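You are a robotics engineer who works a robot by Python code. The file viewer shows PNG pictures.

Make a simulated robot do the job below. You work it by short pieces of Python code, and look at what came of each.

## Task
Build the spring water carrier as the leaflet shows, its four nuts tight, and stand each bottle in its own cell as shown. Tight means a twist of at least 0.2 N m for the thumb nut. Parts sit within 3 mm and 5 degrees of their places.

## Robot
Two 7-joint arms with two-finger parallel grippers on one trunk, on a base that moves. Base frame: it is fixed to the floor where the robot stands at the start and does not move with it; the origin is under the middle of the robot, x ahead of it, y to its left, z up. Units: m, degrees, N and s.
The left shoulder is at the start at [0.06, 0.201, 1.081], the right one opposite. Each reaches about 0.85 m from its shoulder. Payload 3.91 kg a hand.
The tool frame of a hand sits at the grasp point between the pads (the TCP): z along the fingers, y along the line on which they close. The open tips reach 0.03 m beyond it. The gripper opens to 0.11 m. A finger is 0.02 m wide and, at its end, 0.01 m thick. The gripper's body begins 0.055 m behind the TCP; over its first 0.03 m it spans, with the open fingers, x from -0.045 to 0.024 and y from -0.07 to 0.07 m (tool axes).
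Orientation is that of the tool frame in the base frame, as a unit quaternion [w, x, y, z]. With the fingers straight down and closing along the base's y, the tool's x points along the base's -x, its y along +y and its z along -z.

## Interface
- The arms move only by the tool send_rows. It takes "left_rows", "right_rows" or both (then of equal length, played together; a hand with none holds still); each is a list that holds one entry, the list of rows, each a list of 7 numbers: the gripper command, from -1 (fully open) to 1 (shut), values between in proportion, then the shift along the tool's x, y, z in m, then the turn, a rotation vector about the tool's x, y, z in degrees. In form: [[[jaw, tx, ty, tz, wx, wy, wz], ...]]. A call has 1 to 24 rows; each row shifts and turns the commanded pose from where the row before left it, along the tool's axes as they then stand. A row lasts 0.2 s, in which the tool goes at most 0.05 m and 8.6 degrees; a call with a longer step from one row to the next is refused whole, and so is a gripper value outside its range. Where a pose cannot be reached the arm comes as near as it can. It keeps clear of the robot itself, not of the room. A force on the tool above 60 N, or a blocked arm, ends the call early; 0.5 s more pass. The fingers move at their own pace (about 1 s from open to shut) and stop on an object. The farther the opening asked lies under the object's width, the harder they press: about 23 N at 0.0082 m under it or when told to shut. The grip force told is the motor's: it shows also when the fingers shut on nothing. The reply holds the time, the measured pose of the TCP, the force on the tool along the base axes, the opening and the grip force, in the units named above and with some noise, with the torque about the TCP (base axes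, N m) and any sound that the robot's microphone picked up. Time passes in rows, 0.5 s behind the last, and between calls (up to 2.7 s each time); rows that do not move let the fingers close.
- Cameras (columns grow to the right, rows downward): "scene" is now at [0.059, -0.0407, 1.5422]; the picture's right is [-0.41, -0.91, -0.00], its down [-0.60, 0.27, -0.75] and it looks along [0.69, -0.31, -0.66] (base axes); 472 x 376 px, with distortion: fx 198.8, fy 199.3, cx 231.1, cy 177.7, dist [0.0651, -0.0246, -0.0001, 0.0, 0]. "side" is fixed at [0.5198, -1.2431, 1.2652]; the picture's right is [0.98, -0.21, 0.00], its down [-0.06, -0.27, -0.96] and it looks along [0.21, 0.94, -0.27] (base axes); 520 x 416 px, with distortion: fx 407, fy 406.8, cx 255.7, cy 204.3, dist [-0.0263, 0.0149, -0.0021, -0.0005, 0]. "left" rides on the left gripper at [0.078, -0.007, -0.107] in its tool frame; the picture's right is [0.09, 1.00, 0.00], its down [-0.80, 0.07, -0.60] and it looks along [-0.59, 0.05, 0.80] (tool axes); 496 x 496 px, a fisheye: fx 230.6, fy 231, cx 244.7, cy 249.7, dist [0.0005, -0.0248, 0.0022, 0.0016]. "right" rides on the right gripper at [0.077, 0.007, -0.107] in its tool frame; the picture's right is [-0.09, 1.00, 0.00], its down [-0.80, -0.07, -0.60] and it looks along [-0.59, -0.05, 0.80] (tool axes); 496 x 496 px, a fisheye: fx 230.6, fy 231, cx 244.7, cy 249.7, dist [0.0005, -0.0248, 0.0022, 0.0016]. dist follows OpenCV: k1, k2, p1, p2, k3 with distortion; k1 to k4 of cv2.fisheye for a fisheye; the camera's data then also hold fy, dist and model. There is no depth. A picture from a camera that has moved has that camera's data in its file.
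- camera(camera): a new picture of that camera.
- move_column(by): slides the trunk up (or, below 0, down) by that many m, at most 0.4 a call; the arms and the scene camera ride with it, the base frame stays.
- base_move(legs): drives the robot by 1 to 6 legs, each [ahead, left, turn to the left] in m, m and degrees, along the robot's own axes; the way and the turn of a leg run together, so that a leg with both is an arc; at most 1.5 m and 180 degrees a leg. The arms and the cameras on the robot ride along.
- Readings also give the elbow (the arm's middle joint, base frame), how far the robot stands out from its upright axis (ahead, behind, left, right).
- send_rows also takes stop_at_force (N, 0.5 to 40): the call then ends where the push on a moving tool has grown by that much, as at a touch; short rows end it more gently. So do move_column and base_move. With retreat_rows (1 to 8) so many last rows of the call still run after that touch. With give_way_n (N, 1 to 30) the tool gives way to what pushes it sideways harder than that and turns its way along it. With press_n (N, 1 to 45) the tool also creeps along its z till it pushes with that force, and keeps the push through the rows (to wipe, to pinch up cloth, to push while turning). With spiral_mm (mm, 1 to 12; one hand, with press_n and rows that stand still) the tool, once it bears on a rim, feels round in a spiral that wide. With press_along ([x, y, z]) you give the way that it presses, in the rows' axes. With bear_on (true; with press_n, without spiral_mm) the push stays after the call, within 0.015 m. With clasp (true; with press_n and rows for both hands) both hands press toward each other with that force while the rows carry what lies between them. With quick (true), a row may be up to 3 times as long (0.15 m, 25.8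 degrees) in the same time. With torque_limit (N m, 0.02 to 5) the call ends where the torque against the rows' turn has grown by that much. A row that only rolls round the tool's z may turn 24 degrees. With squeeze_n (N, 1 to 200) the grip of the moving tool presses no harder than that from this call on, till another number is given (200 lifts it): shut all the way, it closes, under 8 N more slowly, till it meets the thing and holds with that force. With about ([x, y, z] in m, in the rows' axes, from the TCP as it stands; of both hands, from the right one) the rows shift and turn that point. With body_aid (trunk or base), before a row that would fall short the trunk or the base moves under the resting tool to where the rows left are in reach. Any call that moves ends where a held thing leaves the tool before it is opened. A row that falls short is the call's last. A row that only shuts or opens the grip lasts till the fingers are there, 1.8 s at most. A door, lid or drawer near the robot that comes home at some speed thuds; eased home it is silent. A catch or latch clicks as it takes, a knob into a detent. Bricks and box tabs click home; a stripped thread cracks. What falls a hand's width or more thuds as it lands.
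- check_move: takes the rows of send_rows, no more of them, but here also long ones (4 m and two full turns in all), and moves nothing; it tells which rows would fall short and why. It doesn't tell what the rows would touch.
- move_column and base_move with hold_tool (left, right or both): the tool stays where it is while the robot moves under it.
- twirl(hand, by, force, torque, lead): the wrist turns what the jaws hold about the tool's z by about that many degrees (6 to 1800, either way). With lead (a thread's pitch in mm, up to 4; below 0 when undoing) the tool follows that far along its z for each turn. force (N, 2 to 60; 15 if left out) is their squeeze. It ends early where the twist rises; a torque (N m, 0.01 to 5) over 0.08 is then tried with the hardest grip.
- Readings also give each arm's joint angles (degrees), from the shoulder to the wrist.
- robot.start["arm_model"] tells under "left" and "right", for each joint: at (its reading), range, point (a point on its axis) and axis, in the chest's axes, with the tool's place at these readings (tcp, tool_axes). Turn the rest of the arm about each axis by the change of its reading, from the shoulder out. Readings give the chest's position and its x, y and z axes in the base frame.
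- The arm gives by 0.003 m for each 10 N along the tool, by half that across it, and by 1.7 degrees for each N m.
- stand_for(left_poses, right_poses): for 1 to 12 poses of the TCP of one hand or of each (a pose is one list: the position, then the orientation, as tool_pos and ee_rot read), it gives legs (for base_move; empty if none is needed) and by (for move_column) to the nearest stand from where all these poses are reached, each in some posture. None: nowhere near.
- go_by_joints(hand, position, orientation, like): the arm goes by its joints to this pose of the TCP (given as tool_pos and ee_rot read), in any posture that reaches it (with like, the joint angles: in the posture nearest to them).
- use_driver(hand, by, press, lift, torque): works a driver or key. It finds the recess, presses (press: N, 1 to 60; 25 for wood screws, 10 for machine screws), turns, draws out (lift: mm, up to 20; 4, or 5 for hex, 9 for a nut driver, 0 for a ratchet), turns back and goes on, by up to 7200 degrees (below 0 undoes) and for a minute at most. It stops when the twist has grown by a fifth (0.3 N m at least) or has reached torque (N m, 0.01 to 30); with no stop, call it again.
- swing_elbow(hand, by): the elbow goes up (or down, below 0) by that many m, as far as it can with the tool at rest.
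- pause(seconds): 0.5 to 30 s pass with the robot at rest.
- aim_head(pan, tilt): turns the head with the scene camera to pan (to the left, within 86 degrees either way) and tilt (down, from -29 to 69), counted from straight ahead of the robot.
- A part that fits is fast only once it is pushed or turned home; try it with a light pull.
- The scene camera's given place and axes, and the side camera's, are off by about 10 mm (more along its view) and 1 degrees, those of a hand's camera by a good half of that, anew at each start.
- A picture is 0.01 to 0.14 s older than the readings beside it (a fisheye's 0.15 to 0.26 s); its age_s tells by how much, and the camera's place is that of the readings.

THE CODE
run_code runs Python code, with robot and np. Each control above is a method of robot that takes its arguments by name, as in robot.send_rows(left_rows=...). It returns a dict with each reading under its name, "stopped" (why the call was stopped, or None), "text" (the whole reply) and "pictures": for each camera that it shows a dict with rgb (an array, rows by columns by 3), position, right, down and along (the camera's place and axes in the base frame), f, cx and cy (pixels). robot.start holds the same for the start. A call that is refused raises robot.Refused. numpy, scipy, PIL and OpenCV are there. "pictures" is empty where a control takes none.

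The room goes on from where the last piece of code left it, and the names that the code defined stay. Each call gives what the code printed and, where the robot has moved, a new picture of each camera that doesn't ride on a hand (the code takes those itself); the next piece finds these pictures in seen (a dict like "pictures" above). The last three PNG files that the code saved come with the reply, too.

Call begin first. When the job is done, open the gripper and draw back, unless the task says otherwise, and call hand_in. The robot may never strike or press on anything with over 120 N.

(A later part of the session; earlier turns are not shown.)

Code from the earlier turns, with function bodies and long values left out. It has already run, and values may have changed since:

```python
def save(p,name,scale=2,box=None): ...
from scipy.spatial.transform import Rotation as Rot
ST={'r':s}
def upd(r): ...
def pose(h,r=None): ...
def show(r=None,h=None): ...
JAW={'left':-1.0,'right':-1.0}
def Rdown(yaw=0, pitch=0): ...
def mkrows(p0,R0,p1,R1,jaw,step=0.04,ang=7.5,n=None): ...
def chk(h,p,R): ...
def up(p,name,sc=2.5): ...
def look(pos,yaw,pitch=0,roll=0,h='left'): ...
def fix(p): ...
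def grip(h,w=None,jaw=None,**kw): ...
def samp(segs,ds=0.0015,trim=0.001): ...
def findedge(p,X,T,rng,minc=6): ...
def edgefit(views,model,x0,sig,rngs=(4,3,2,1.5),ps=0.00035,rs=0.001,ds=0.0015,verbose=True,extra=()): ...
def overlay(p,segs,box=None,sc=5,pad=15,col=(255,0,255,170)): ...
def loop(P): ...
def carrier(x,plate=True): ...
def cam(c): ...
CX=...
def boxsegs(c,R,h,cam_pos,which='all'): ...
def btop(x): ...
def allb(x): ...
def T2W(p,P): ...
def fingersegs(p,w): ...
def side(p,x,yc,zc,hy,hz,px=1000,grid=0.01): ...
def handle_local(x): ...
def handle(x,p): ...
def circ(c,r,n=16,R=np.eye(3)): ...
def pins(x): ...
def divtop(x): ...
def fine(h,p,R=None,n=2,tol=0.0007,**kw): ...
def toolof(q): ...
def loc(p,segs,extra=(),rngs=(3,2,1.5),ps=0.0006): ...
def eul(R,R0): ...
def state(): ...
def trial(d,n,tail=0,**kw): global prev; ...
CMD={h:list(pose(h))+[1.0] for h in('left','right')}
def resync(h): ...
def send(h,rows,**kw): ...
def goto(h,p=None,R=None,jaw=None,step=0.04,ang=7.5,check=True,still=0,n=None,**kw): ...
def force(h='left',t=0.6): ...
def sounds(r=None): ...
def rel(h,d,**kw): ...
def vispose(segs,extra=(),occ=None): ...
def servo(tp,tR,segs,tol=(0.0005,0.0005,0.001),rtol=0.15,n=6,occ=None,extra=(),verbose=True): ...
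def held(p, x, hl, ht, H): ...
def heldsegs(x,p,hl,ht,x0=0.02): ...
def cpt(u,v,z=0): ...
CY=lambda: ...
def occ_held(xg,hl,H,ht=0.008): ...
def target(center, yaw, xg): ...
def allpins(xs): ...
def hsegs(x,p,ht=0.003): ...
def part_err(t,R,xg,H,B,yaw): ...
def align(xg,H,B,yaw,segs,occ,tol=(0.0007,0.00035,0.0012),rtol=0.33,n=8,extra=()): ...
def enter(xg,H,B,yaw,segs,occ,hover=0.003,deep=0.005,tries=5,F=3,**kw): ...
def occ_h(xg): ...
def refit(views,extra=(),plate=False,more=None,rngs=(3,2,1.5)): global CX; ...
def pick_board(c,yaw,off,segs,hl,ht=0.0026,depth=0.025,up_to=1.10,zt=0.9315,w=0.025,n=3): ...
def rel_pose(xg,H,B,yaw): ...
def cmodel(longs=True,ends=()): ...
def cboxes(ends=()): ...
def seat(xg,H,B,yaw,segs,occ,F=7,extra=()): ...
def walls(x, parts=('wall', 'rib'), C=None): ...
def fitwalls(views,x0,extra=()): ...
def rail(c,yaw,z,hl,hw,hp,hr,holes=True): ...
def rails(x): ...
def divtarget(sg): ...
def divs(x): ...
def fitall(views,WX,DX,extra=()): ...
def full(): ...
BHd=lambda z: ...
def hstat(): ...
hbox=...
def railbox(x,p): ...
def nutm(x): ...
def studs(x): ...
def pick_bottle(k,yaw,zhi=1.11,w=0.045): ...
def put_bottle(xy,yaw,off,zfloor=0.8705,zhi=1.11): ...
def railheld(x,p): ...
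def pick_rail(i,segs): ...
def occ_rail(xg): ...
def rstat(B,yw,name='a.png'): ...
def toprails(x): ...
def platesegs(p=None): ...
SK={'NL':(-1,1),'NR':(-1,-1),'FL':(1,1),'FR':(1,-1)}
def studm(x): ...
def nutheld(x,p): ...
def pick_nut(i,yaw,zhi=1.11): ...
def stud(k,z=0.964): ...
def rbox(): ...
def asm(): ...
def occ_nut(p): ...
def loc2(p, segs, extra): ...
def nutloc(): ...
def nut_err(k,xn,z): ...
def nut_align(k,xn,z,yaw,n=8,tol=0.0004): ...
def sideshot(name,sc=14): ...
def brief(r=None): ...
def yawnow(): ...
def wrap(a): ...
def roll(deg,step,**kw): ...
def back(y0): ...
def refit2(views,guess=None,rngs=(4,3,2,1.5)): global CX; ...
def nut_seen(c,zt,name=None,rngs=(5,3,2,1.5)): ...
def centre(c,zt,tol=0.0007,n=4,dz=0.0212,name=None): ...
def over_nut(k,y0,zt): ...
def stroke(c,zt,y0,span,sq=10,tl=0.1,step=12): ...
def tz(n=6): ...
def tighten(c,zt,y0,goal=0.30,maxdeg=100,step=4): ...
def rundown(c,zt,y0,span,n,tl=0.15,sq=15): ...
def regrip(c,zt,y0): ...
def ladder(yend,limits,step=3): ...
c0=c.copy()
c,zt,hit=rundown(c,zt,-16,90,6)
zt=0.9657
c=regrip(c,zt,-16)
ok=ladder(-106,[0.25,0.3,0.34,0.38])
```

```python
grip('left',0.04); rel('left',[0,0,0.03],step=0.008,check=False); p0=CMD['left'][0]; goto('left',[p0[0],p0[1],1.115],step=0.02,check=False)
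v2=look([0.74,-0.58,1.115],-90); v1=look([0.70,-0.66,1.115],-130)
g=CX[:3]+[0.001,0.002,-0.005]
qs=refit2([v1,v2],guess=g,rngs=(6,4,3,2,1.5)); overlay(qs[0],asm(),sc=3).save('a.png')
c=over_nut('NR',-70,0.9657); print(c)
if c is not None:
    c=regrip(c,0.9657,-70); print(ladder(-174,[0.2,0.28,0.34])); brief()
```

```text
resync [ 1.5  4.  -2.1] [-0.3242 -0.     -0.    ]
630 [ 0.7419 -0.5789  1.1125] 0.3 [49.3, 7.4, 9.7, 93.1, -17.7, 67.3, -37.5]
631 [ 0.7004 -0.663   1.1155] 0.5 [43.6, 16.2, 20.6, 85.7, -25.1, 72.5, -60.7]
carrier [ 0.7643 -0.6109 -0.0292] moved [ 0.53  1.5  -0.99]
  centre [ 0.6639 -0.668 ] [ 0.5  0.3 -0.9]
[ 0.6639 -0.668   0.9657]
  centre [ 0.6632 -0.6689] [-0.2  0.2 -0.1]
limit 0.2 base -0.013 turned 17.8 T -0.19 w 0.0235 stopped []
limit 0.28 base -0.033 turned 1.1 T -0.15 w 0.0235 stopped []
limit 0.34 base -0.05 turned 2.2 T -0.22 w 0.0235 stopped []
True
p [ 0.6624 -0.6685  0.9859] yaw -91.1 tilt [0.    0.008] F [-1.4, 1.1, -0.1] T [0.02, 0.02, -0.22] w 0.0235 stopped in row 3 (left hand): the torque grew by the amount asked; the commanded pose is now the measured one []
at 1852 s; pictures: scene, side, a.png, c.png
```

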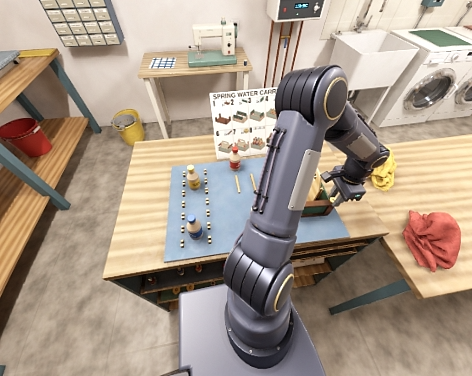

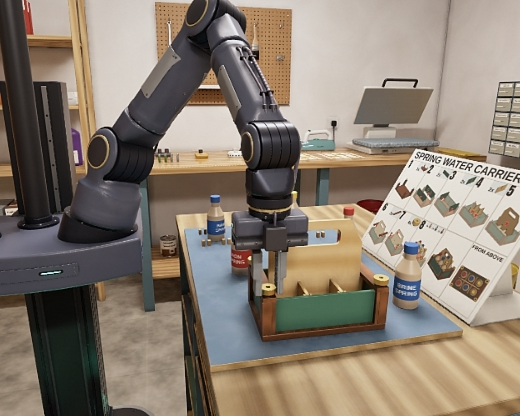

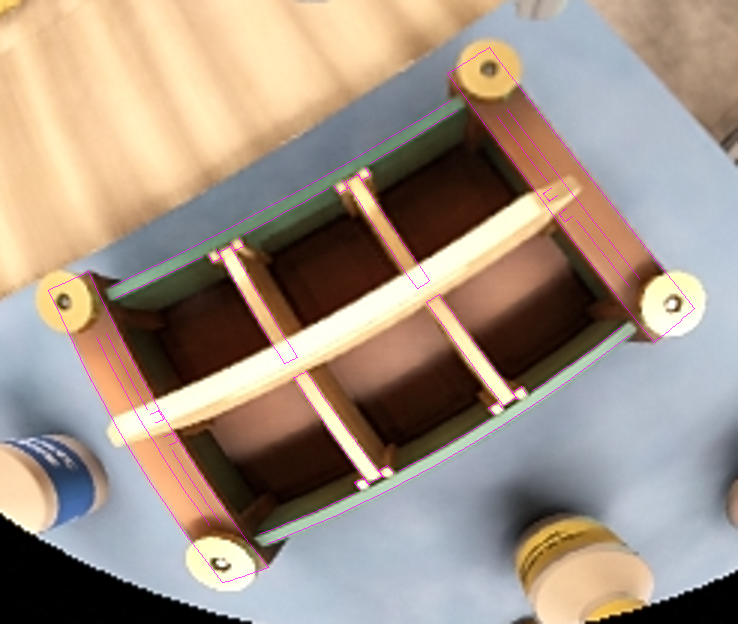

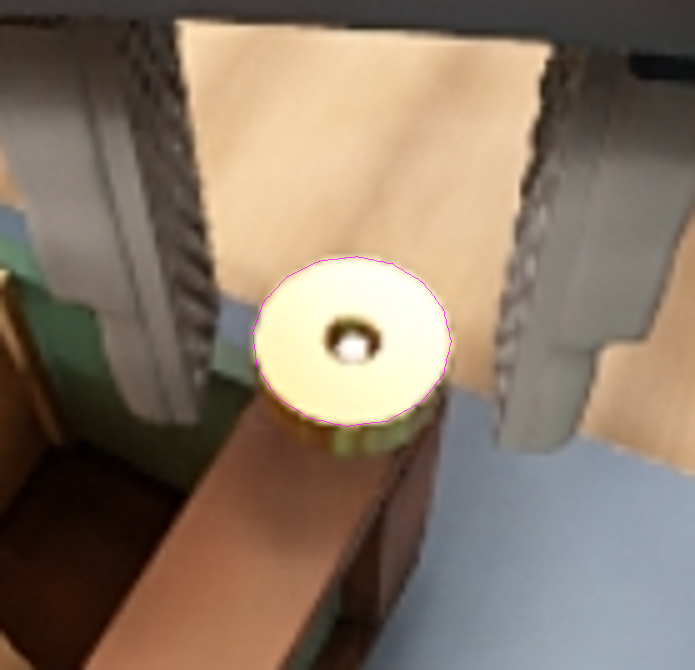

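```python
grip('left',0.04); rel('left',[0,0,0.03],step=0.008,check=False)
c=over_nut('FR',-8,0.9657); print(c)
if c is not None:
    c=regrip(c,0.9657,-8); print(ladder(-110,[0.2,0.28,0.34])); brief()
```

```text
centre [ 0.8583 -0.675 ] [ 0.8 -0.5 -0.9]
[ 0.8583 -0.675   0.9657]
  centre [ 0.8593 -0.6741] [-0.4 -0.4 -0.6]
limit 0.2 base -0.003 turned 11.8 T -0.18 w 0.0232 stopped []
limit 0.28 base -0.05 turned 1.3 T -0.16 w 0.0232 stopped []
limit 0.34 base -0.04 turned 2.3 T -0.2 w 0.0232 stopped []
True
p [ 0.8594 -0.6733  0.9848] yaw -23.1 tilt [-0.007  0.004] F [0.0, -0.3, 0.2] T [0.0, -0.01, -0.2] w 0.0232 stopped in row 3 (left hand): the torque grew by the amount asked; the commanded pose is now the measured one []
at 1877 s; pictures: scene, side, c.png
```

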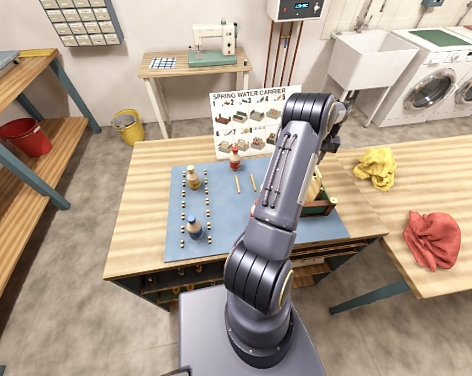

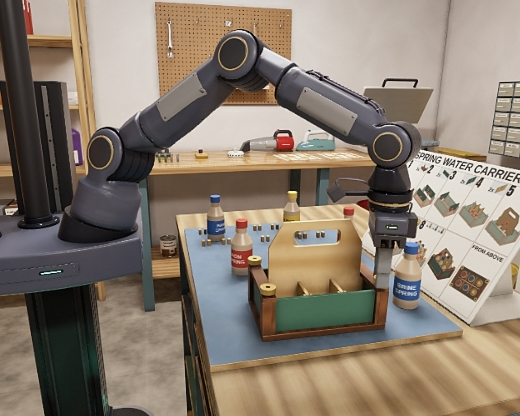

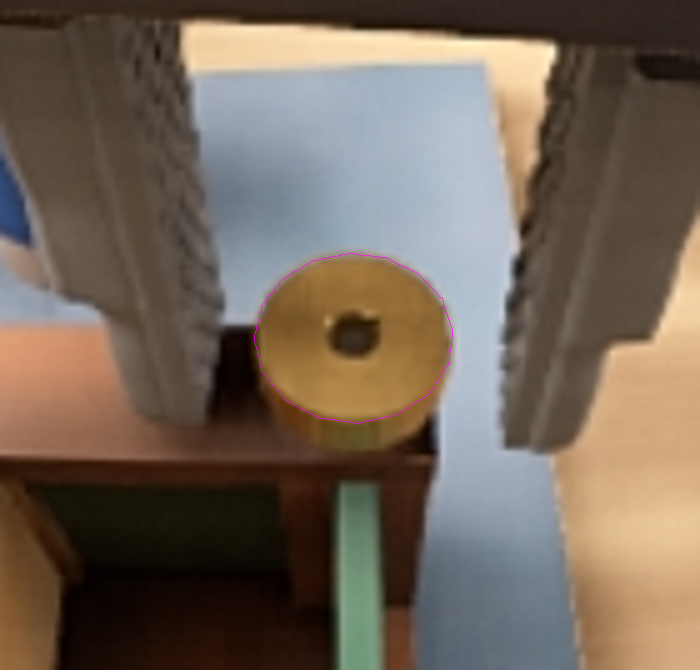

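```python
grip('left',0.04); rel('left',[0,0,0.03],step=0.008,check=False); p0=CMD['left'][0]; goto('left',[p0[0],p0[1],1.115],step=0.02,check=False)
v1=look([0.83,-0.62,1.115],0); v2=look([0.83,-0.56,1.115],40)
v3=look([0.865,-0.58,1.115],115)
qs=refit2([v1,v2,v3],rngs=(5,4,3,2,1.5)); overlay(qs[0],asm(),sc=3).save('a.png')
im=np.ascontiguousarray(np.rot90(v3['rgb'],2)); save(np.ascontiguousarray(np.rot90(im[230:490,280:480],1)),'b.png',4.5)
ims=[cam('side')['rgb'].astype(float) for _ in range(4)]; save(np.mean(ims,0).astype(np.uint8),'c.png',6,(375,140,520,330))
```

```text
641 [ 0.8316 -0.6207  1.1149] 0.2 [42.0, 22.1, -4.0, 68.5, -12.8, 75.1, 43.3]
642 [ 0.8301 -0.5602  1.1146] 0.2 [41.7, 15.4, -12.2, 77.7, -9.2, 71.3, 76.0]
643 [ 0.8639 -0.5781  1.1131] 0.4 [37.5, 22.8, -21.6, 66.8, -2.7, 75.1, 146.4]
carrier [ 0.7632 -0.6107 -0.0324] moved [-1.05  0.21 -0.18]
at 1887 s; pictures: scene, side, a.png, b.png, c.png
```

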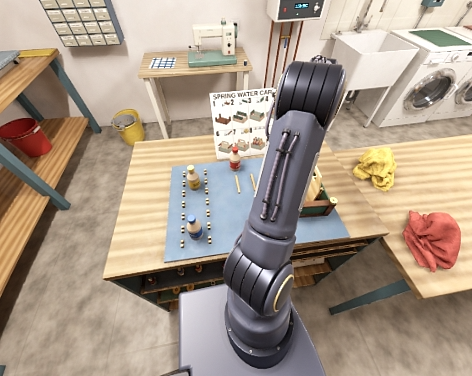

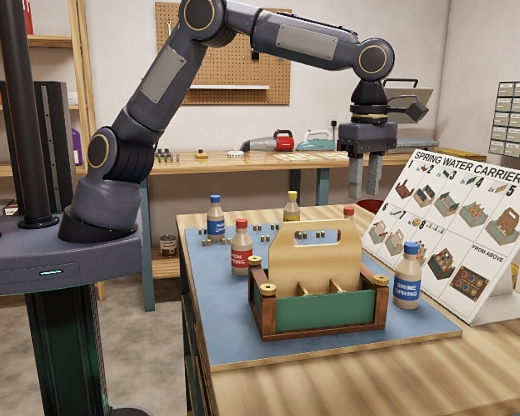

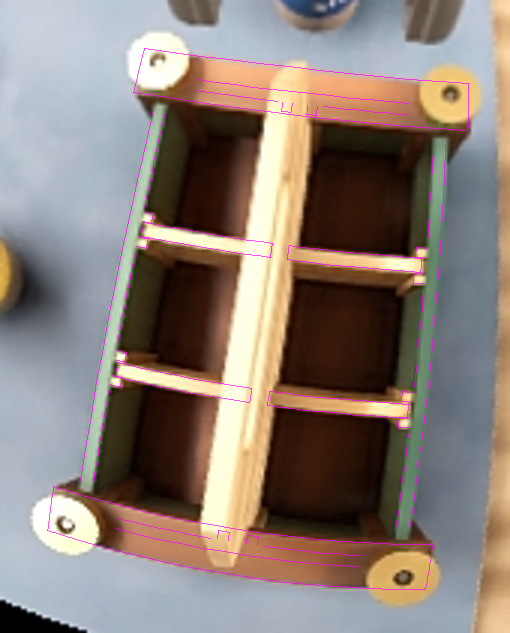

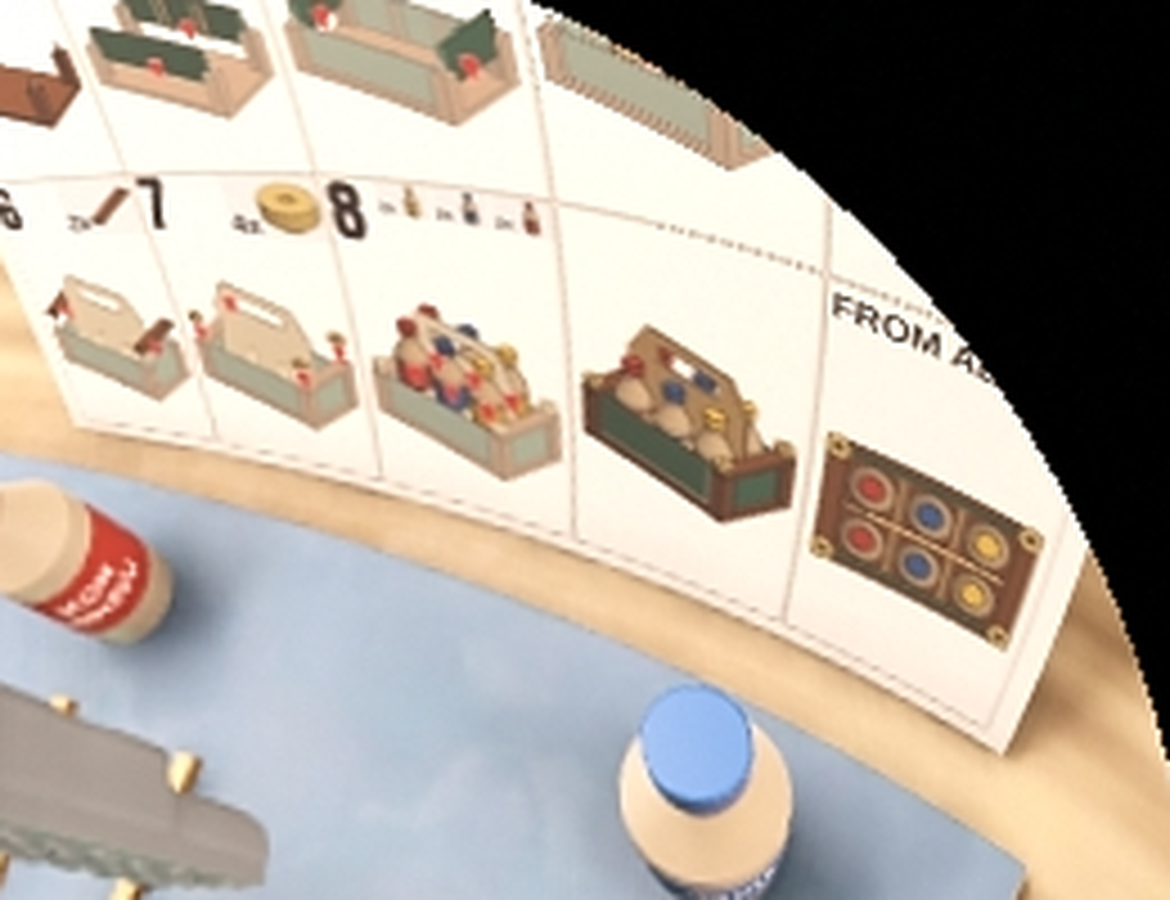

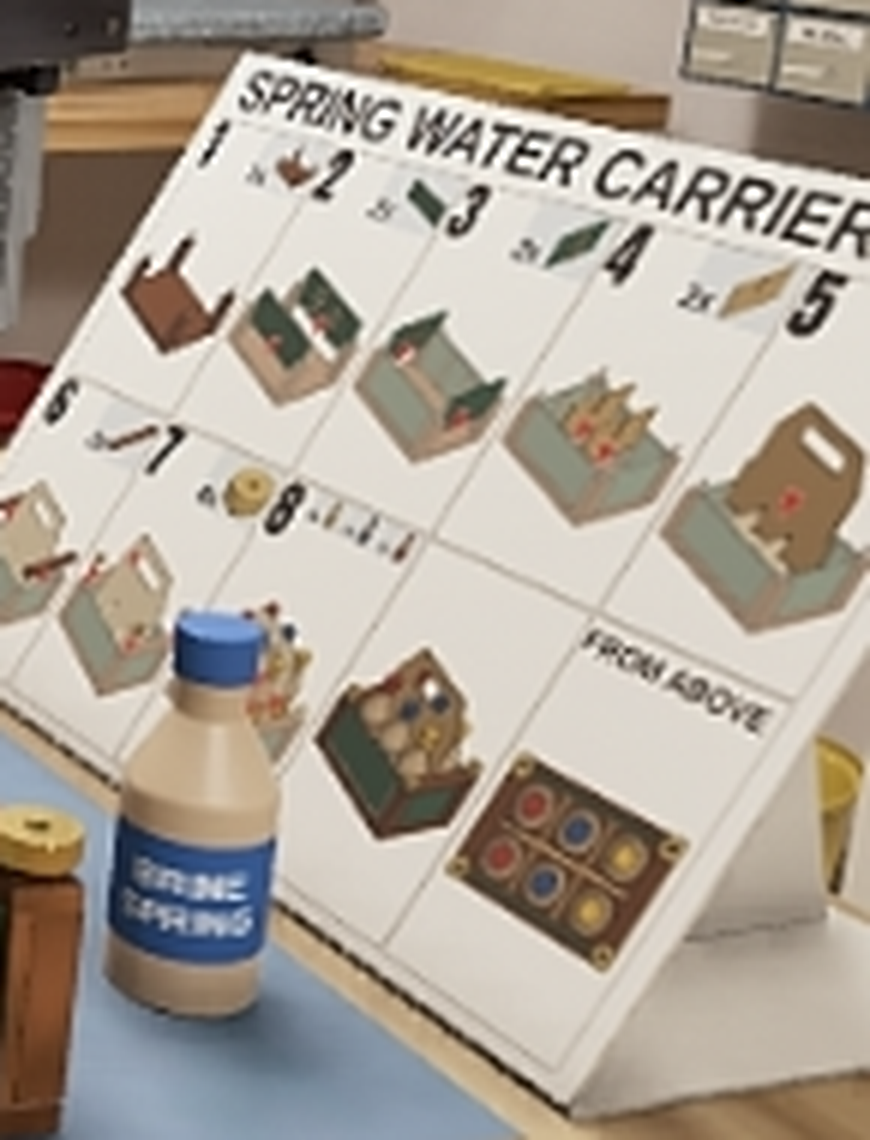

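```python
print(hbox(), rbox()[0]); print(CX)
PLACED={}
def bboxes():
    out=[]
    for k,c in PLACED.items():
        out+=[(np.eye(3),np.array([c[0],c[1],0.925]),np.array([0.023,0.023,0.045])),(np.eye(3),np.array([c[0],c[1],0.99]),np.array([0.015,0.015,0.02]))]
    for k in SK: out.append((np.eye(3),stud(k,0.960),np.array([0.013,0.013,0.0065])))
    return out
def botloc():
    upd(robot.pause(seconds=0.6));p=cam('left');R,t=p['tR2'],p['tp2']
    p['occ']=[(R,t+R@np.array([0,0,0.092]),np.array([0.026,0.026,0.047])),(R,t+R@np.array([0,0,0.03]),np.array([0.017,0.017,0.02]))]
    q=loc2(p,asm(),[hbox()]+rbox()+bboxes());t,R=toolof(q);q['tp2'],q['tR2']=t,R;return t,R,q
goto('left',[0.90,-0.58,1.115],Rdown(10),step=0.03,check=False)
goto('left',[0.93,-0.60,1.115],Rdown(-90),step=0.03,check=False)
print(chk('left',[0.9528,-0.6122,1.13],Rdown(-90)))
off=pick_bottle('blue2',-90,zhi=1.11); show(h='left')
upd(robot.pause(seconds=0.5)); p=cam('left'); up(p,'a.png',2)
```

```text
(array([[ 0.9995,  0.0324,  0.    ],
       [-0.0324,  0.9995, -0.    ],
       [-0.    ,  0.    ,  1.    ]]), array([ 0.7632, -0.6107,  0.97  ]), array([0.086, 0.004, 0.086])) (array([[ 0.9995,  0.0324,  0.    ],
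       [-0.0324,  0.9995, -0.    ],
       [-0.    ,  0.    ,  1.    ]]), array([ 0.6651, -0.6075,  0.948 ]), array([0.0105, 0.0705, 0.0035]))
[ 0.7632 -0.6107 -0.0324  0.9444  0.0981  0.0599  0.0109  0.0036  0.0049  0.8826]
every row is in reach
cap [ 0.9522 -0.613 ] [-0.6183 -0.813 ]
  servo [-2.07  1.    0.68] [ 0.15 -0.13  0.08]
  servo [ 0.85 -0.34 -0.14] [ 0.08 -0.17  0.07]
grip 0.0256 [0.06 0.04 0.29] off [-0.4633 -0.9691 11.4109]
weight [-0.21 -0.02 -2.18]
left p [ 0.9545 -0.6118  1.0171] z [-0.004 -0.001 -1.   ] yaw -89.8 F [-0.3, 0.4, -2.8] T [-0.04, 0.0, -0.03] w 0.0256 gf 14.0 q [60.3, 46.1, 12.2, 39.6, -20.9, 79.1, -54.6]
at 1906 s; pictures: scene, side, c.png, a.png
```

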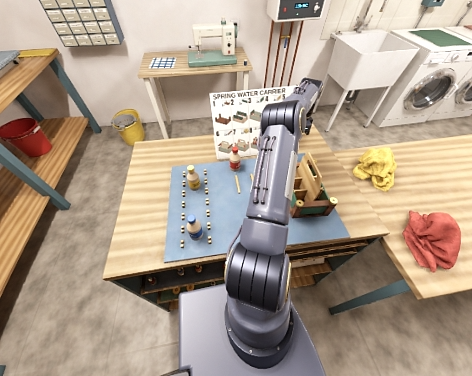

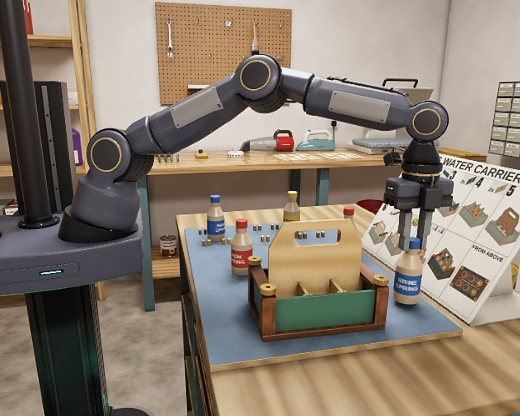

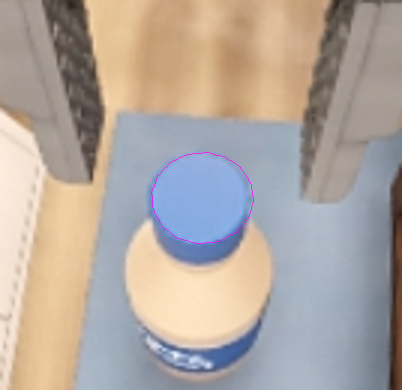

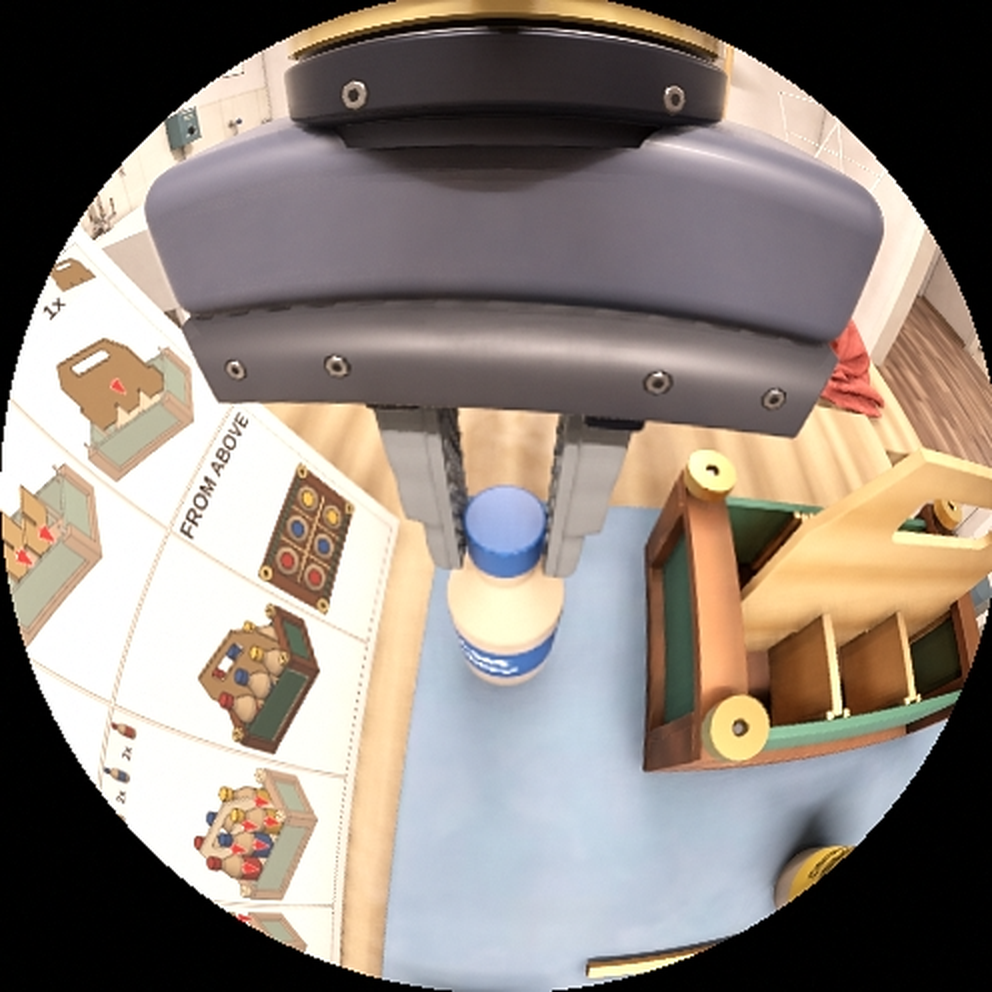

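```python
yawL=-90+CY()
p0=CMD['left'][0]; goto('left',[p0[0]-0.005,p0[1],1.12],step=0.015,check=False)
goto('left',cpt(0.16,0.07,1.135),Rdown(yawL),step=0.015,check=False)
goto('left',cpt(0.0,0.06,1.14),Rdown(yawL),step=0.02,check=False)
goto('left',cpt(0.0,0.035,1.125),Rdown(yawL),step=0.008,stop_at_force=3,check=False)
t,R,q=botloc(); print(t,t-pose('left')[0],eul(R,Rdown(yawL)))
def botsegs(t,R,off,r=0.023):
    S=[]
    for z,rr in((0,0.013),(0.125,r),(0.052,r)):
        S+=[(t+R@(a+off+[0,0,z]),t+R@(b+off+[0,0,z])) for a,b in np.array(circ([0,0,0],rr,24))]
    return S
off0=np.array([off[0]*0.5,0,off[2]])
overlay(q,asm()+botsegs(t,R,off0),sc=4).save('a.png'); brief()
```

```text
resync [ 0.8426 -1.4656 -3.7   ] [ 0.0797 -0.0823  0.0719]
[ 0.764  -0.5754  1.1282] [-0.0001  0.0005 -0.0003] [ 0.0602 -0.1544  0.0503]
p [ 0.7641 -0.5759  1.1285] yaw -91.8 tilt [0.001 0.001] F [-0.4, 0.3, -2.1] T [0.01, 0.02, 0.04] w 0.0256  []
at 1915 s; pictures: scene, side, a.png
```

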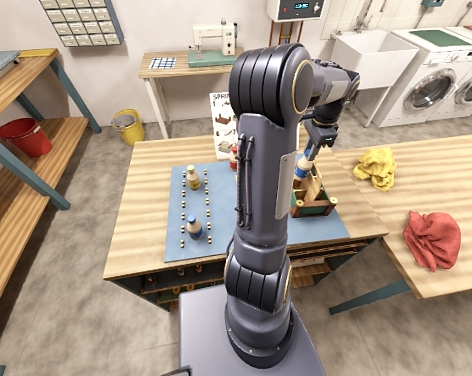

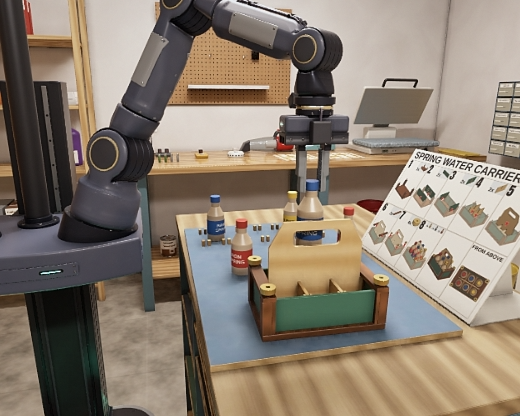

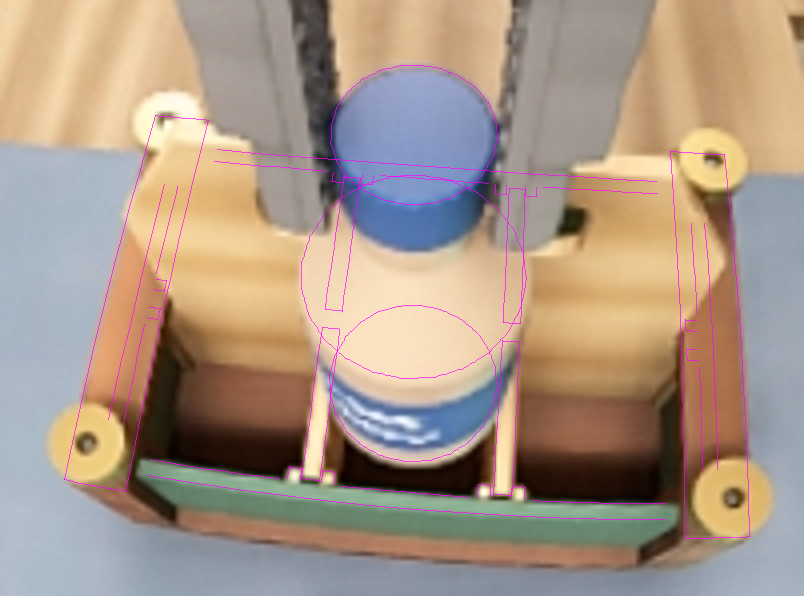

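```python
def bot_align(u,v,off,yaw,zb=0.960,n=5,tol=0.0007):
    for i in range(n+1):
        t,R,q=botloc(); b=t+R@(off+[0,0,0.09]); b[2]-=0.035; e=b-cpt(u,v,zb); er=eul(R,Rdown(yaw)); print('  bottle',(e*1000).round(1),er.round(2))
        if (np.hypot(*e[:2])<tol and abs(e[2])<0.003 and np.abs(er[:2]).max()<0.4) or i==n: return e,q
        cr=np.where(np.abs(er)>=0.4,-er*0.8,0);cr[2]=0
        ee=e+np.cross(np.radians(cr),[0,0,-0.1])
        p0,R0,_=CMD['left']; send('left',mkrows(p0,R0,p0-(0.9 if np.abs(e).max()>0.002 else 0.7)*ee,Rot.from_rotvec(np.radians(cr)).as_matrix()@R0,JAW['left'],n=max(2,int(np.linalg.norm(e)/0.005)+1)),stop_at_force=4)
        if ST['r']['stopped']: print('STOP in align'); return None,q
def bot_down(off):
    zs=CX[9]+0.125+off[2]
    rel('left',[0,0,-0.025],step=0.0025,stop_at_force=3,check=False)
    if ST['r']['stopped']: brief(); return False
    print('in',force())
    rel('left',[0,0,zs+0.006-pose('left')[0][2]],step=0.004,stop_at_force=3,check=False)
    if ST['r']['stopped']: brief(); return False
    print('low',force())
    rel('left',[0,0,-0.009],step=0.001,stop_at_force=3,check=False); f=force(); dz=pose('left')[0][2]-zs; print('seat',f,'dz',round(dz*1000,1))
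    return abs(dz)<0.003
e,q=bot_align(0,0.030,off0,yawL)
overlay(q,asm()+botsegs(q['tp2'],q['tR2'],off0,0.0237),sc=4).save('a.png')
if e is not None: print(bot_down(off0))
t,R,q=botloc(); overlay(q,asm()+botsegs(t,R,off0,0.0237),sc=3).save('b.png'); brief()
```

```text
bottle [ 0.1  5.2 31.7] [ 0.06 -0.15  0.05]
  bottle [-0.1  0.4  2.1] [ 0.06 -0.13  0.05]
in [ 0.06  0.15 -2.65]
low [-0.22  0.05 -2.45]
STOPPED stopped in row 9 (left hand): the force on the tool changed by as much as was asked; the commanded pose now lies on the row's line, as far along as the tool got
seat [ 0.46 -0.38 -0.51] dz 0.9
True
p [ 0.7628 -0.5803  1.0199] yaw -91.8 tilt [ 0.008 -0.003] F [0.8, 0.1, -1.0] T [-0.07, -0.07, 0.03] w 0.0256  []
at 1929 s; pictures: scene, side, a.png, b.png
```

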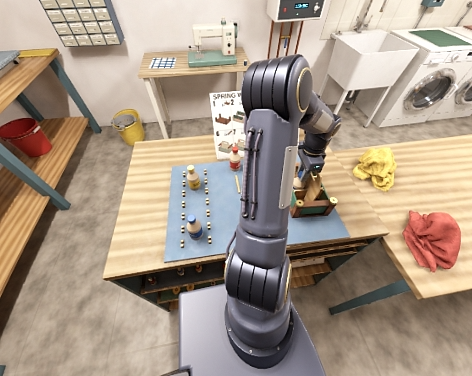

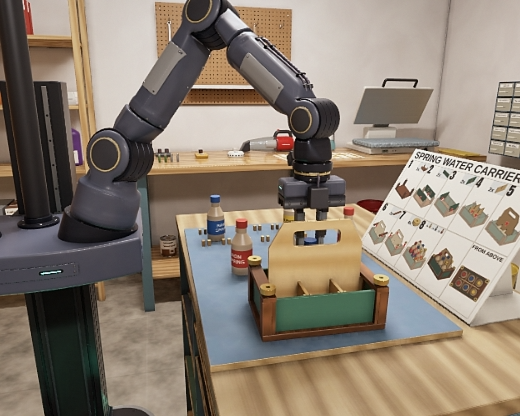

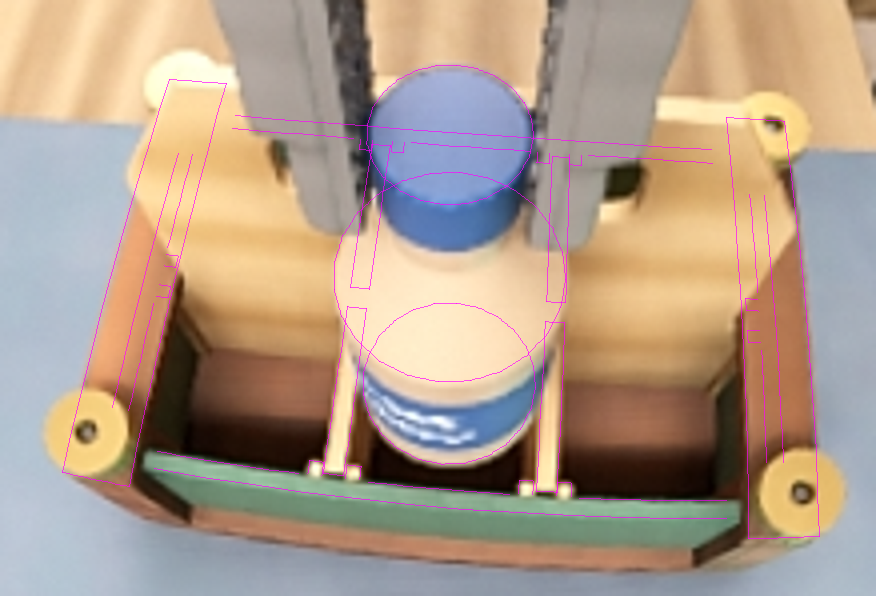

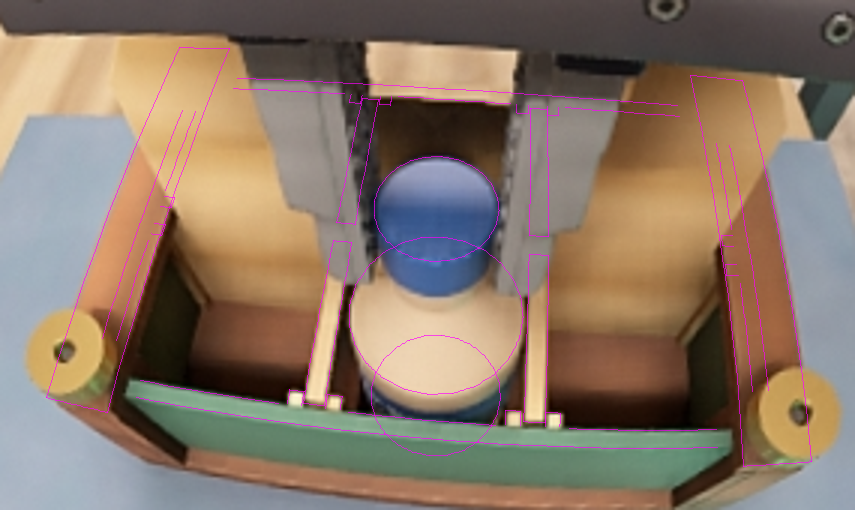

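```python
def bot_release(k,u,v):
    grip('left',0.038); rel('left',[0,0,0.03],step=0.006,stop_at_force=3,check=False)
    upd(robot.pause(seconds=0.6));p=cam('left');c=cpt(u,v,CX[9]+0.125)
    x_,q_,_=edgefit([p],lambda x:circ([x[0],x[1],c[2]],0.013,24),c[:2],[.003,.003],rngs=(5,3,2,1.5),ps=1e-5,verbose=False); print('cap off cell centre',((x_-c[:2])*1000).round(1))
    overlay(p,circ([*x_,c[2]],0.013),sc=3,pad=90).save('b.png'); PLACED[k]=np.array([*x_,c[2]])
    p0=CMD['left'][0]; goto('left',[p0[0],p0[1],1.115],step=0.02,check=False)
bot_release('blue2',0,0.030)
off=pick_bottle('red1',-90,zhi=1.115); show(h='left')
```

```text
cap off cell centre [-1.5  2. ]
cap [ 0.6709 -0.3999] [0.8797 0.0803]
  servo [0.86 0.83 0.58] [ 0.    0.01 -0.23]
grip 0.0255 [-0.39  0.17 -0.23] off [ 0.1072  0.1104 11.8424]
weight [ 0.03 -0.04 -2.32]
left p [ 0.6702 -0.3978  1.0178] z [-0.003 -0.003 -1.   ] yaw -90.0 F [0.5, 0.1, -1.9] T [-0.04, 0.02, 0.03] w 0.0255 gf 13.7 q [67.1, -7.4, -0.8, 130.0, -11.6, 39.4, -62.8]
at 1947 s; pictures: scene, side, b.png, c.png
```

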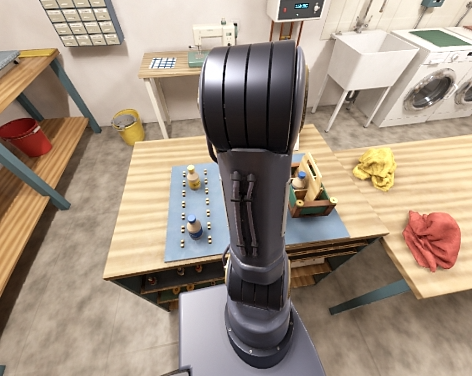

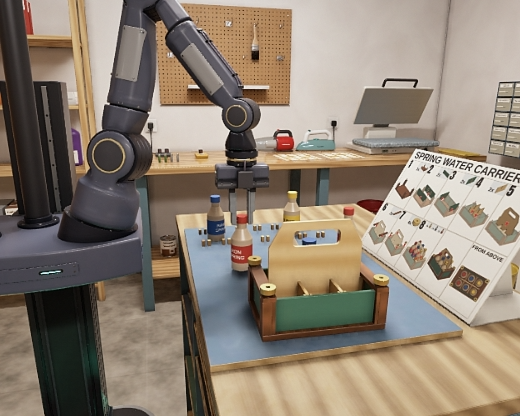

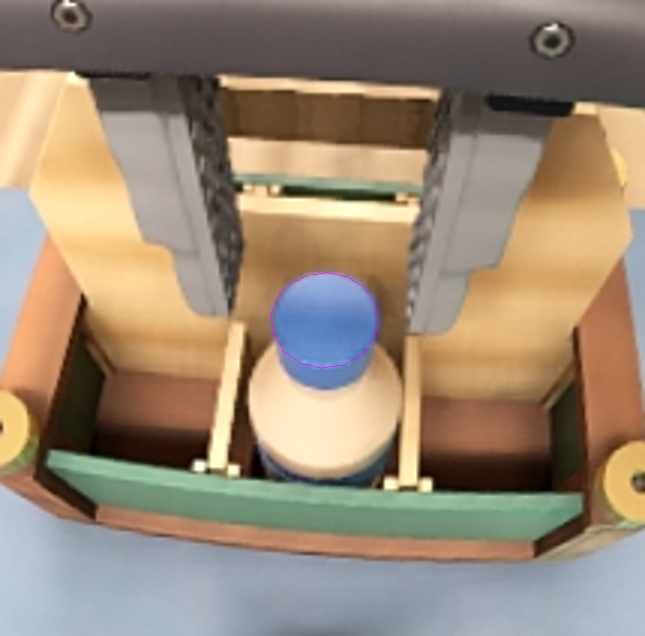

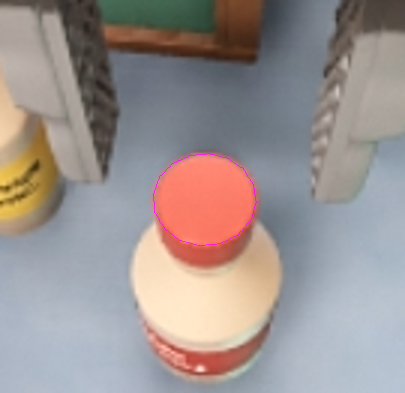

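```python
def bot_to(u,v,off,yaw,ztr=1.16):
    p0=CMD['left'][0]; goto('left',[p0[0],p0[1],ztr],step=0.02,check=False)
    sv=np.sign(v)
    goto('left',cpt(u,v+sv*0.02,ztr),Rdown(yaw),step=0.025,check=False)
    goto('left',cpt(u,v+sv*0.005,1.125),Rdown(yaw),step=0.008,stop_at_force=3,check=False)
    return not ST['r']['stopped']
def bot_in(u,v,off,yaw):
    e,q=bot_align(u,v,off,yaw)
    overlay(q,asm()+botsegs(q['tp2'],q['tR2'],off,0.0237),sc=3).save('a.png')
    if e is None or np.hypot(*e[:2])>0.0015: return False
    ok=bot_down(off)
    t,R,q=botloc(); print('final',((t+R@off)-cpt(u,v,CX[9]+0.125))*1000, eul(R,Rdown(yaw)).round(2)); overlay(q,asm()+botsegs(t,R,off,0.0237),sc=3).save('c.png'); brief(); return ok
off0=np.array([off[0]*0.5,0,off[2]])
if bot_to(-0.0603,0.030,off0,yawL): print(bot_in(-0.0603,0.030,off0,yawL))
```

```text
bottle [ 0.6  5.2 28.5] [0.04 0.02 0.12]
  bottle [1.  0.9 2.9] [0.02 0.06 0.14]
  bottle [-0.3  0.3  0.8] [-0.01  0.02  0.12]
in [-0.15 -0.06 -2.54]
low [ 0.06  0.07 -2.07]
STOPPED stopped in row 8 (left hand): the force on the tool changed by as much as was asked; the commanded pose now lies on the row's line, as far along as the tool got
seat [-0.46 -0.04 -0.87] dz -1.3
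final [ 0.7131 -0.6263 -1.1487] [0.12 0.08 0.13]
p [ 0.7038 -0.5784  1.0182] yaw -91.8 tilt [-0.001  0.001] F [-1.0, 0.4, -0.6] T [0.03, 0.04, 0.01] w 0.0254  []
True
at 1967 s; pictures: scene, side, a.png, c.png
```

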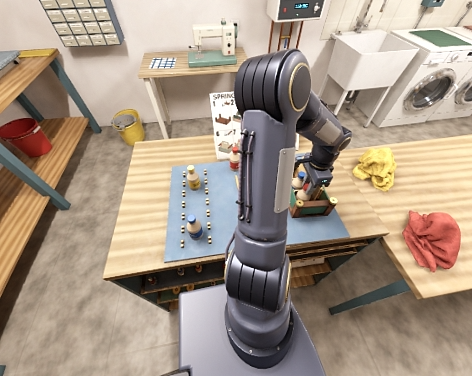

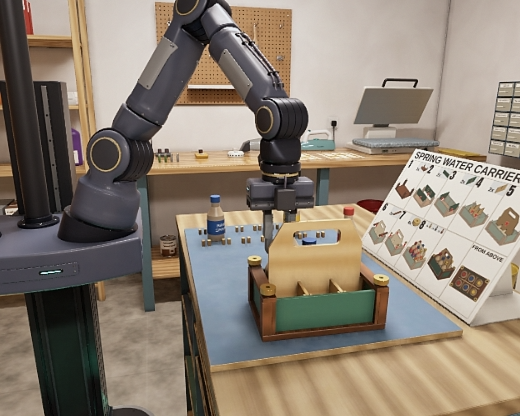

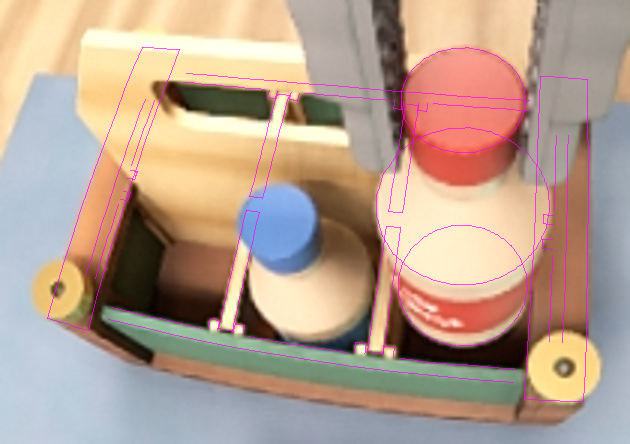

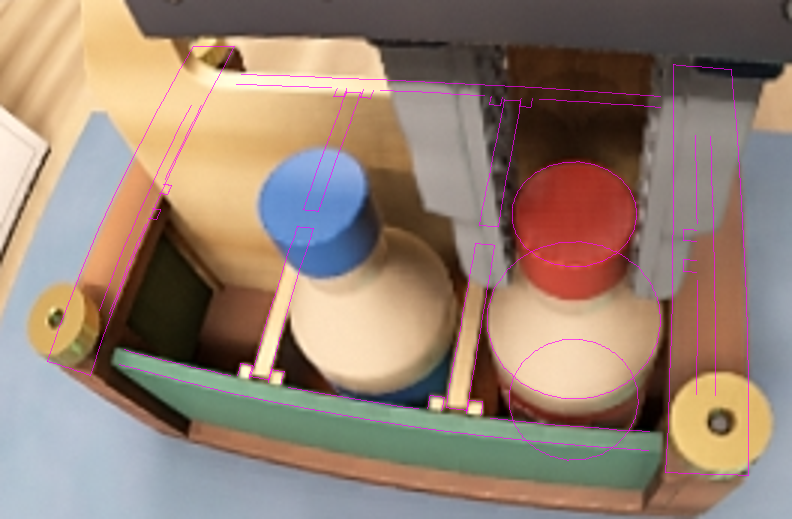

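```python
bot_release('red1',-0.0603,0.030)
off=pick_bottle('yel1',-90,zhi=1.115); show(h='left')
if off is not None:
    off0=np.array([off[0]*0.5,0,off[2]])
    if bot_to(0.0603,0.030,off0,yawL): print(bot_in(0.0603,0.030,off0,yawL))
```

```text
cap off cell centre [0.2 1. ]
resync [-3.8  2.1  1.6] [-0.3239 -0.162  -0.2429]
cap [ 0.7642 -0.4549] [-0.8433  0.0678]
  servo [ 2.97  1.24 -1.82] [0.3  0.03 0.3 ]
  servo [ 0.29 -0.34  0.  ] [-0.09  0.01  0.33]
grip 0.0259 [ 0.19 -0.36  0.29] off [-0.0699 -0.0203 12.3821]
weight [ 0.02  0.25 -1.95]
left p [ 0.7644 -0.4545  1.0182] z [-0.006  0.    -1.   ] yaw -90.2 F [0.1, -0.2, -2.3] T [0.01, 0.01, 0.01] w 0.0259 gf 13.1 q [70.0, 6.9, 7.1, 109.0, -13.2, 47.0, -58.5]
  bottle [ 1.2  5.4 25.8] [-0.11 -0.    0.08]
  bottle [0.  2.2 4. ] [-0.1   0.06  0.07]
  bottle [ 0.5 -1.2  1.1] [-0.09  0.09  0.08]
  bottle [-0.6 -1.1  0.9] [-0.08  0.12  0.07]
  bottle [ 0.3 -0.1  0.4] [-0.1   0.07  0.06]
in [ 0.17 -0.09 -2.12]
low [ 0.08  0.27 -2.06]
STOPPED stopped in row 9 (left hand): the force on the tool changed by as much as was asked; the commanded pose now lies on the row's line, as far along as the tool got
seat [-0.33  0.02 -1.43] dz -0.7
final [ 0.2534  0.8718 -0.7817] [-0.2   0.11  0.02]
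p [ 0.8252 -0.5805  1.0193] yaw -91.8 tilt [-0.001 -0.004] F [-0.8, -0.7, -0.9] T [0.02, 0.06, -0.02] w 0.0259  []
True
at 2007 s; pictures: scene, side, b.png, a.png, c.png
```

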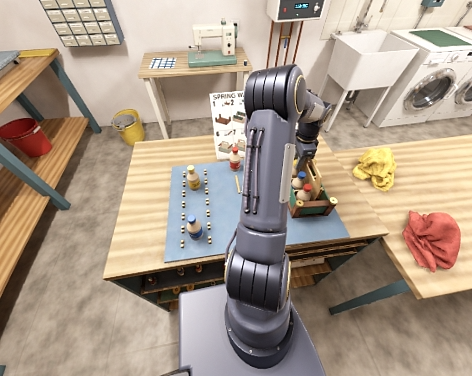

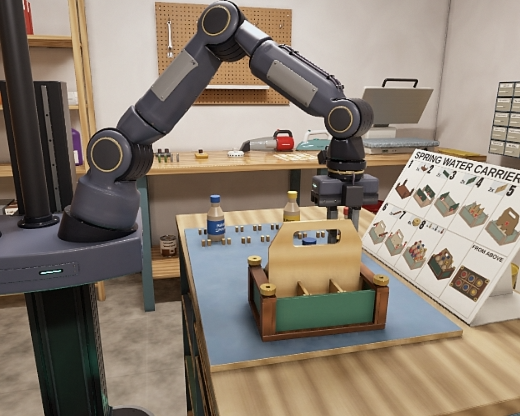

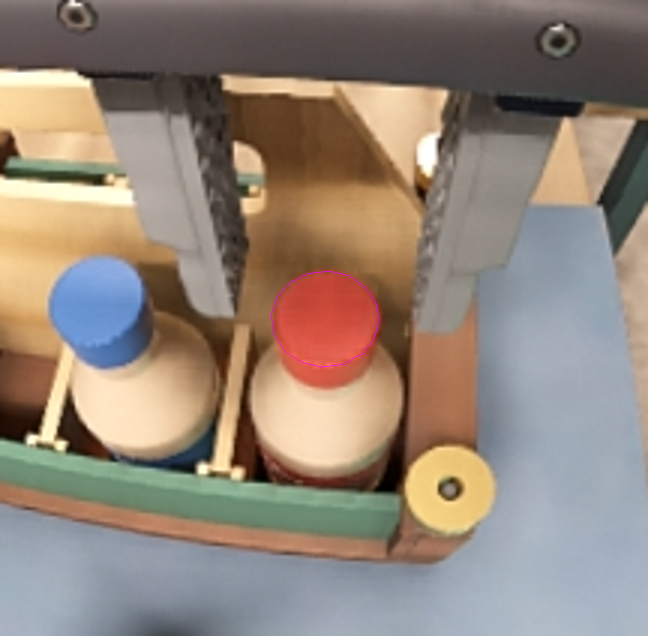

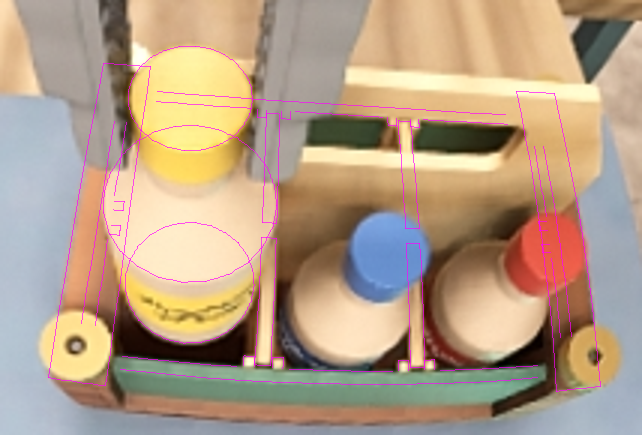

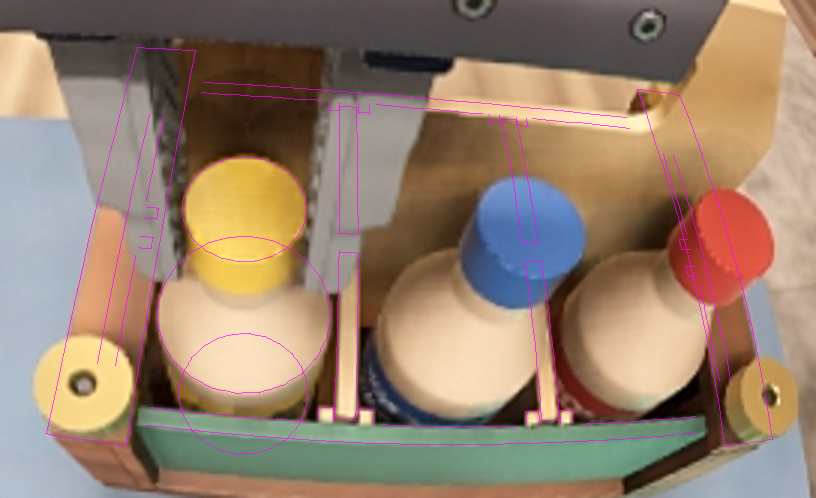

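```python
bot_release('yel1',0.0603,0.030)
goto('left',[0.88,-0.42,1.115],Rdown(0),step=0.03,check=False)
off=pick_bottle('red2',0,zhi=1.115); show(h='left')
yawR=90+CY()
p0=CMD['left'][0]; goto('left',[p0[0]-0.005,p0[1],1.10],step=0.015,check=False)
goto('left',[0.84,-0.40,1.215],Rdown(50),step=0.02,check=False); show(h='left')
print(chk('left',cpt(-0.06,-0.05,1.215),Rdown(yawR)))
```

```text
cap off cell centre [-0.3  1.3]
resync [4.2968 0.2506 2.1   ] [-0.     -0.1146  0.    ]
cap [ 0.9463 -0.3549] [-0.6341 -0.543 ]
  servo [-0.9   0.23 -1.34] [ 0.04 -0.15  0.01]
grip 0.0255 [0.08 0.15 0.34] off [-1.006   0.1215 10.9864]
weight [ 0.02  0.13 -2.29]
left p [ 0.9451 -0.354   1.0163] z [-0.002  0.006 -1.   ] yaw -0.0 F [-0.9, -0.1, -2.7] T [0.01, 0.01, 0.0] w 0.0255 gf 14.0 q [81.0, 27.3, -3.8, 70.2, -0.7, 62.7, 3.5]
left p [ 0.8394 -0.4018  1.2164] z [-0.001  0.002 -1.   ] yaw 49.9 F [-0.1, -1.0, -2.3] T [0.0, 0.03, -0.02] w 0.0255 gf 13.9 q [65.6, 0.5, -6.3, 76.0, -6.1, 84.4, 64.9]
every row is in reach
at 2031 s; pictures: scene, side, b.png, c.png
```

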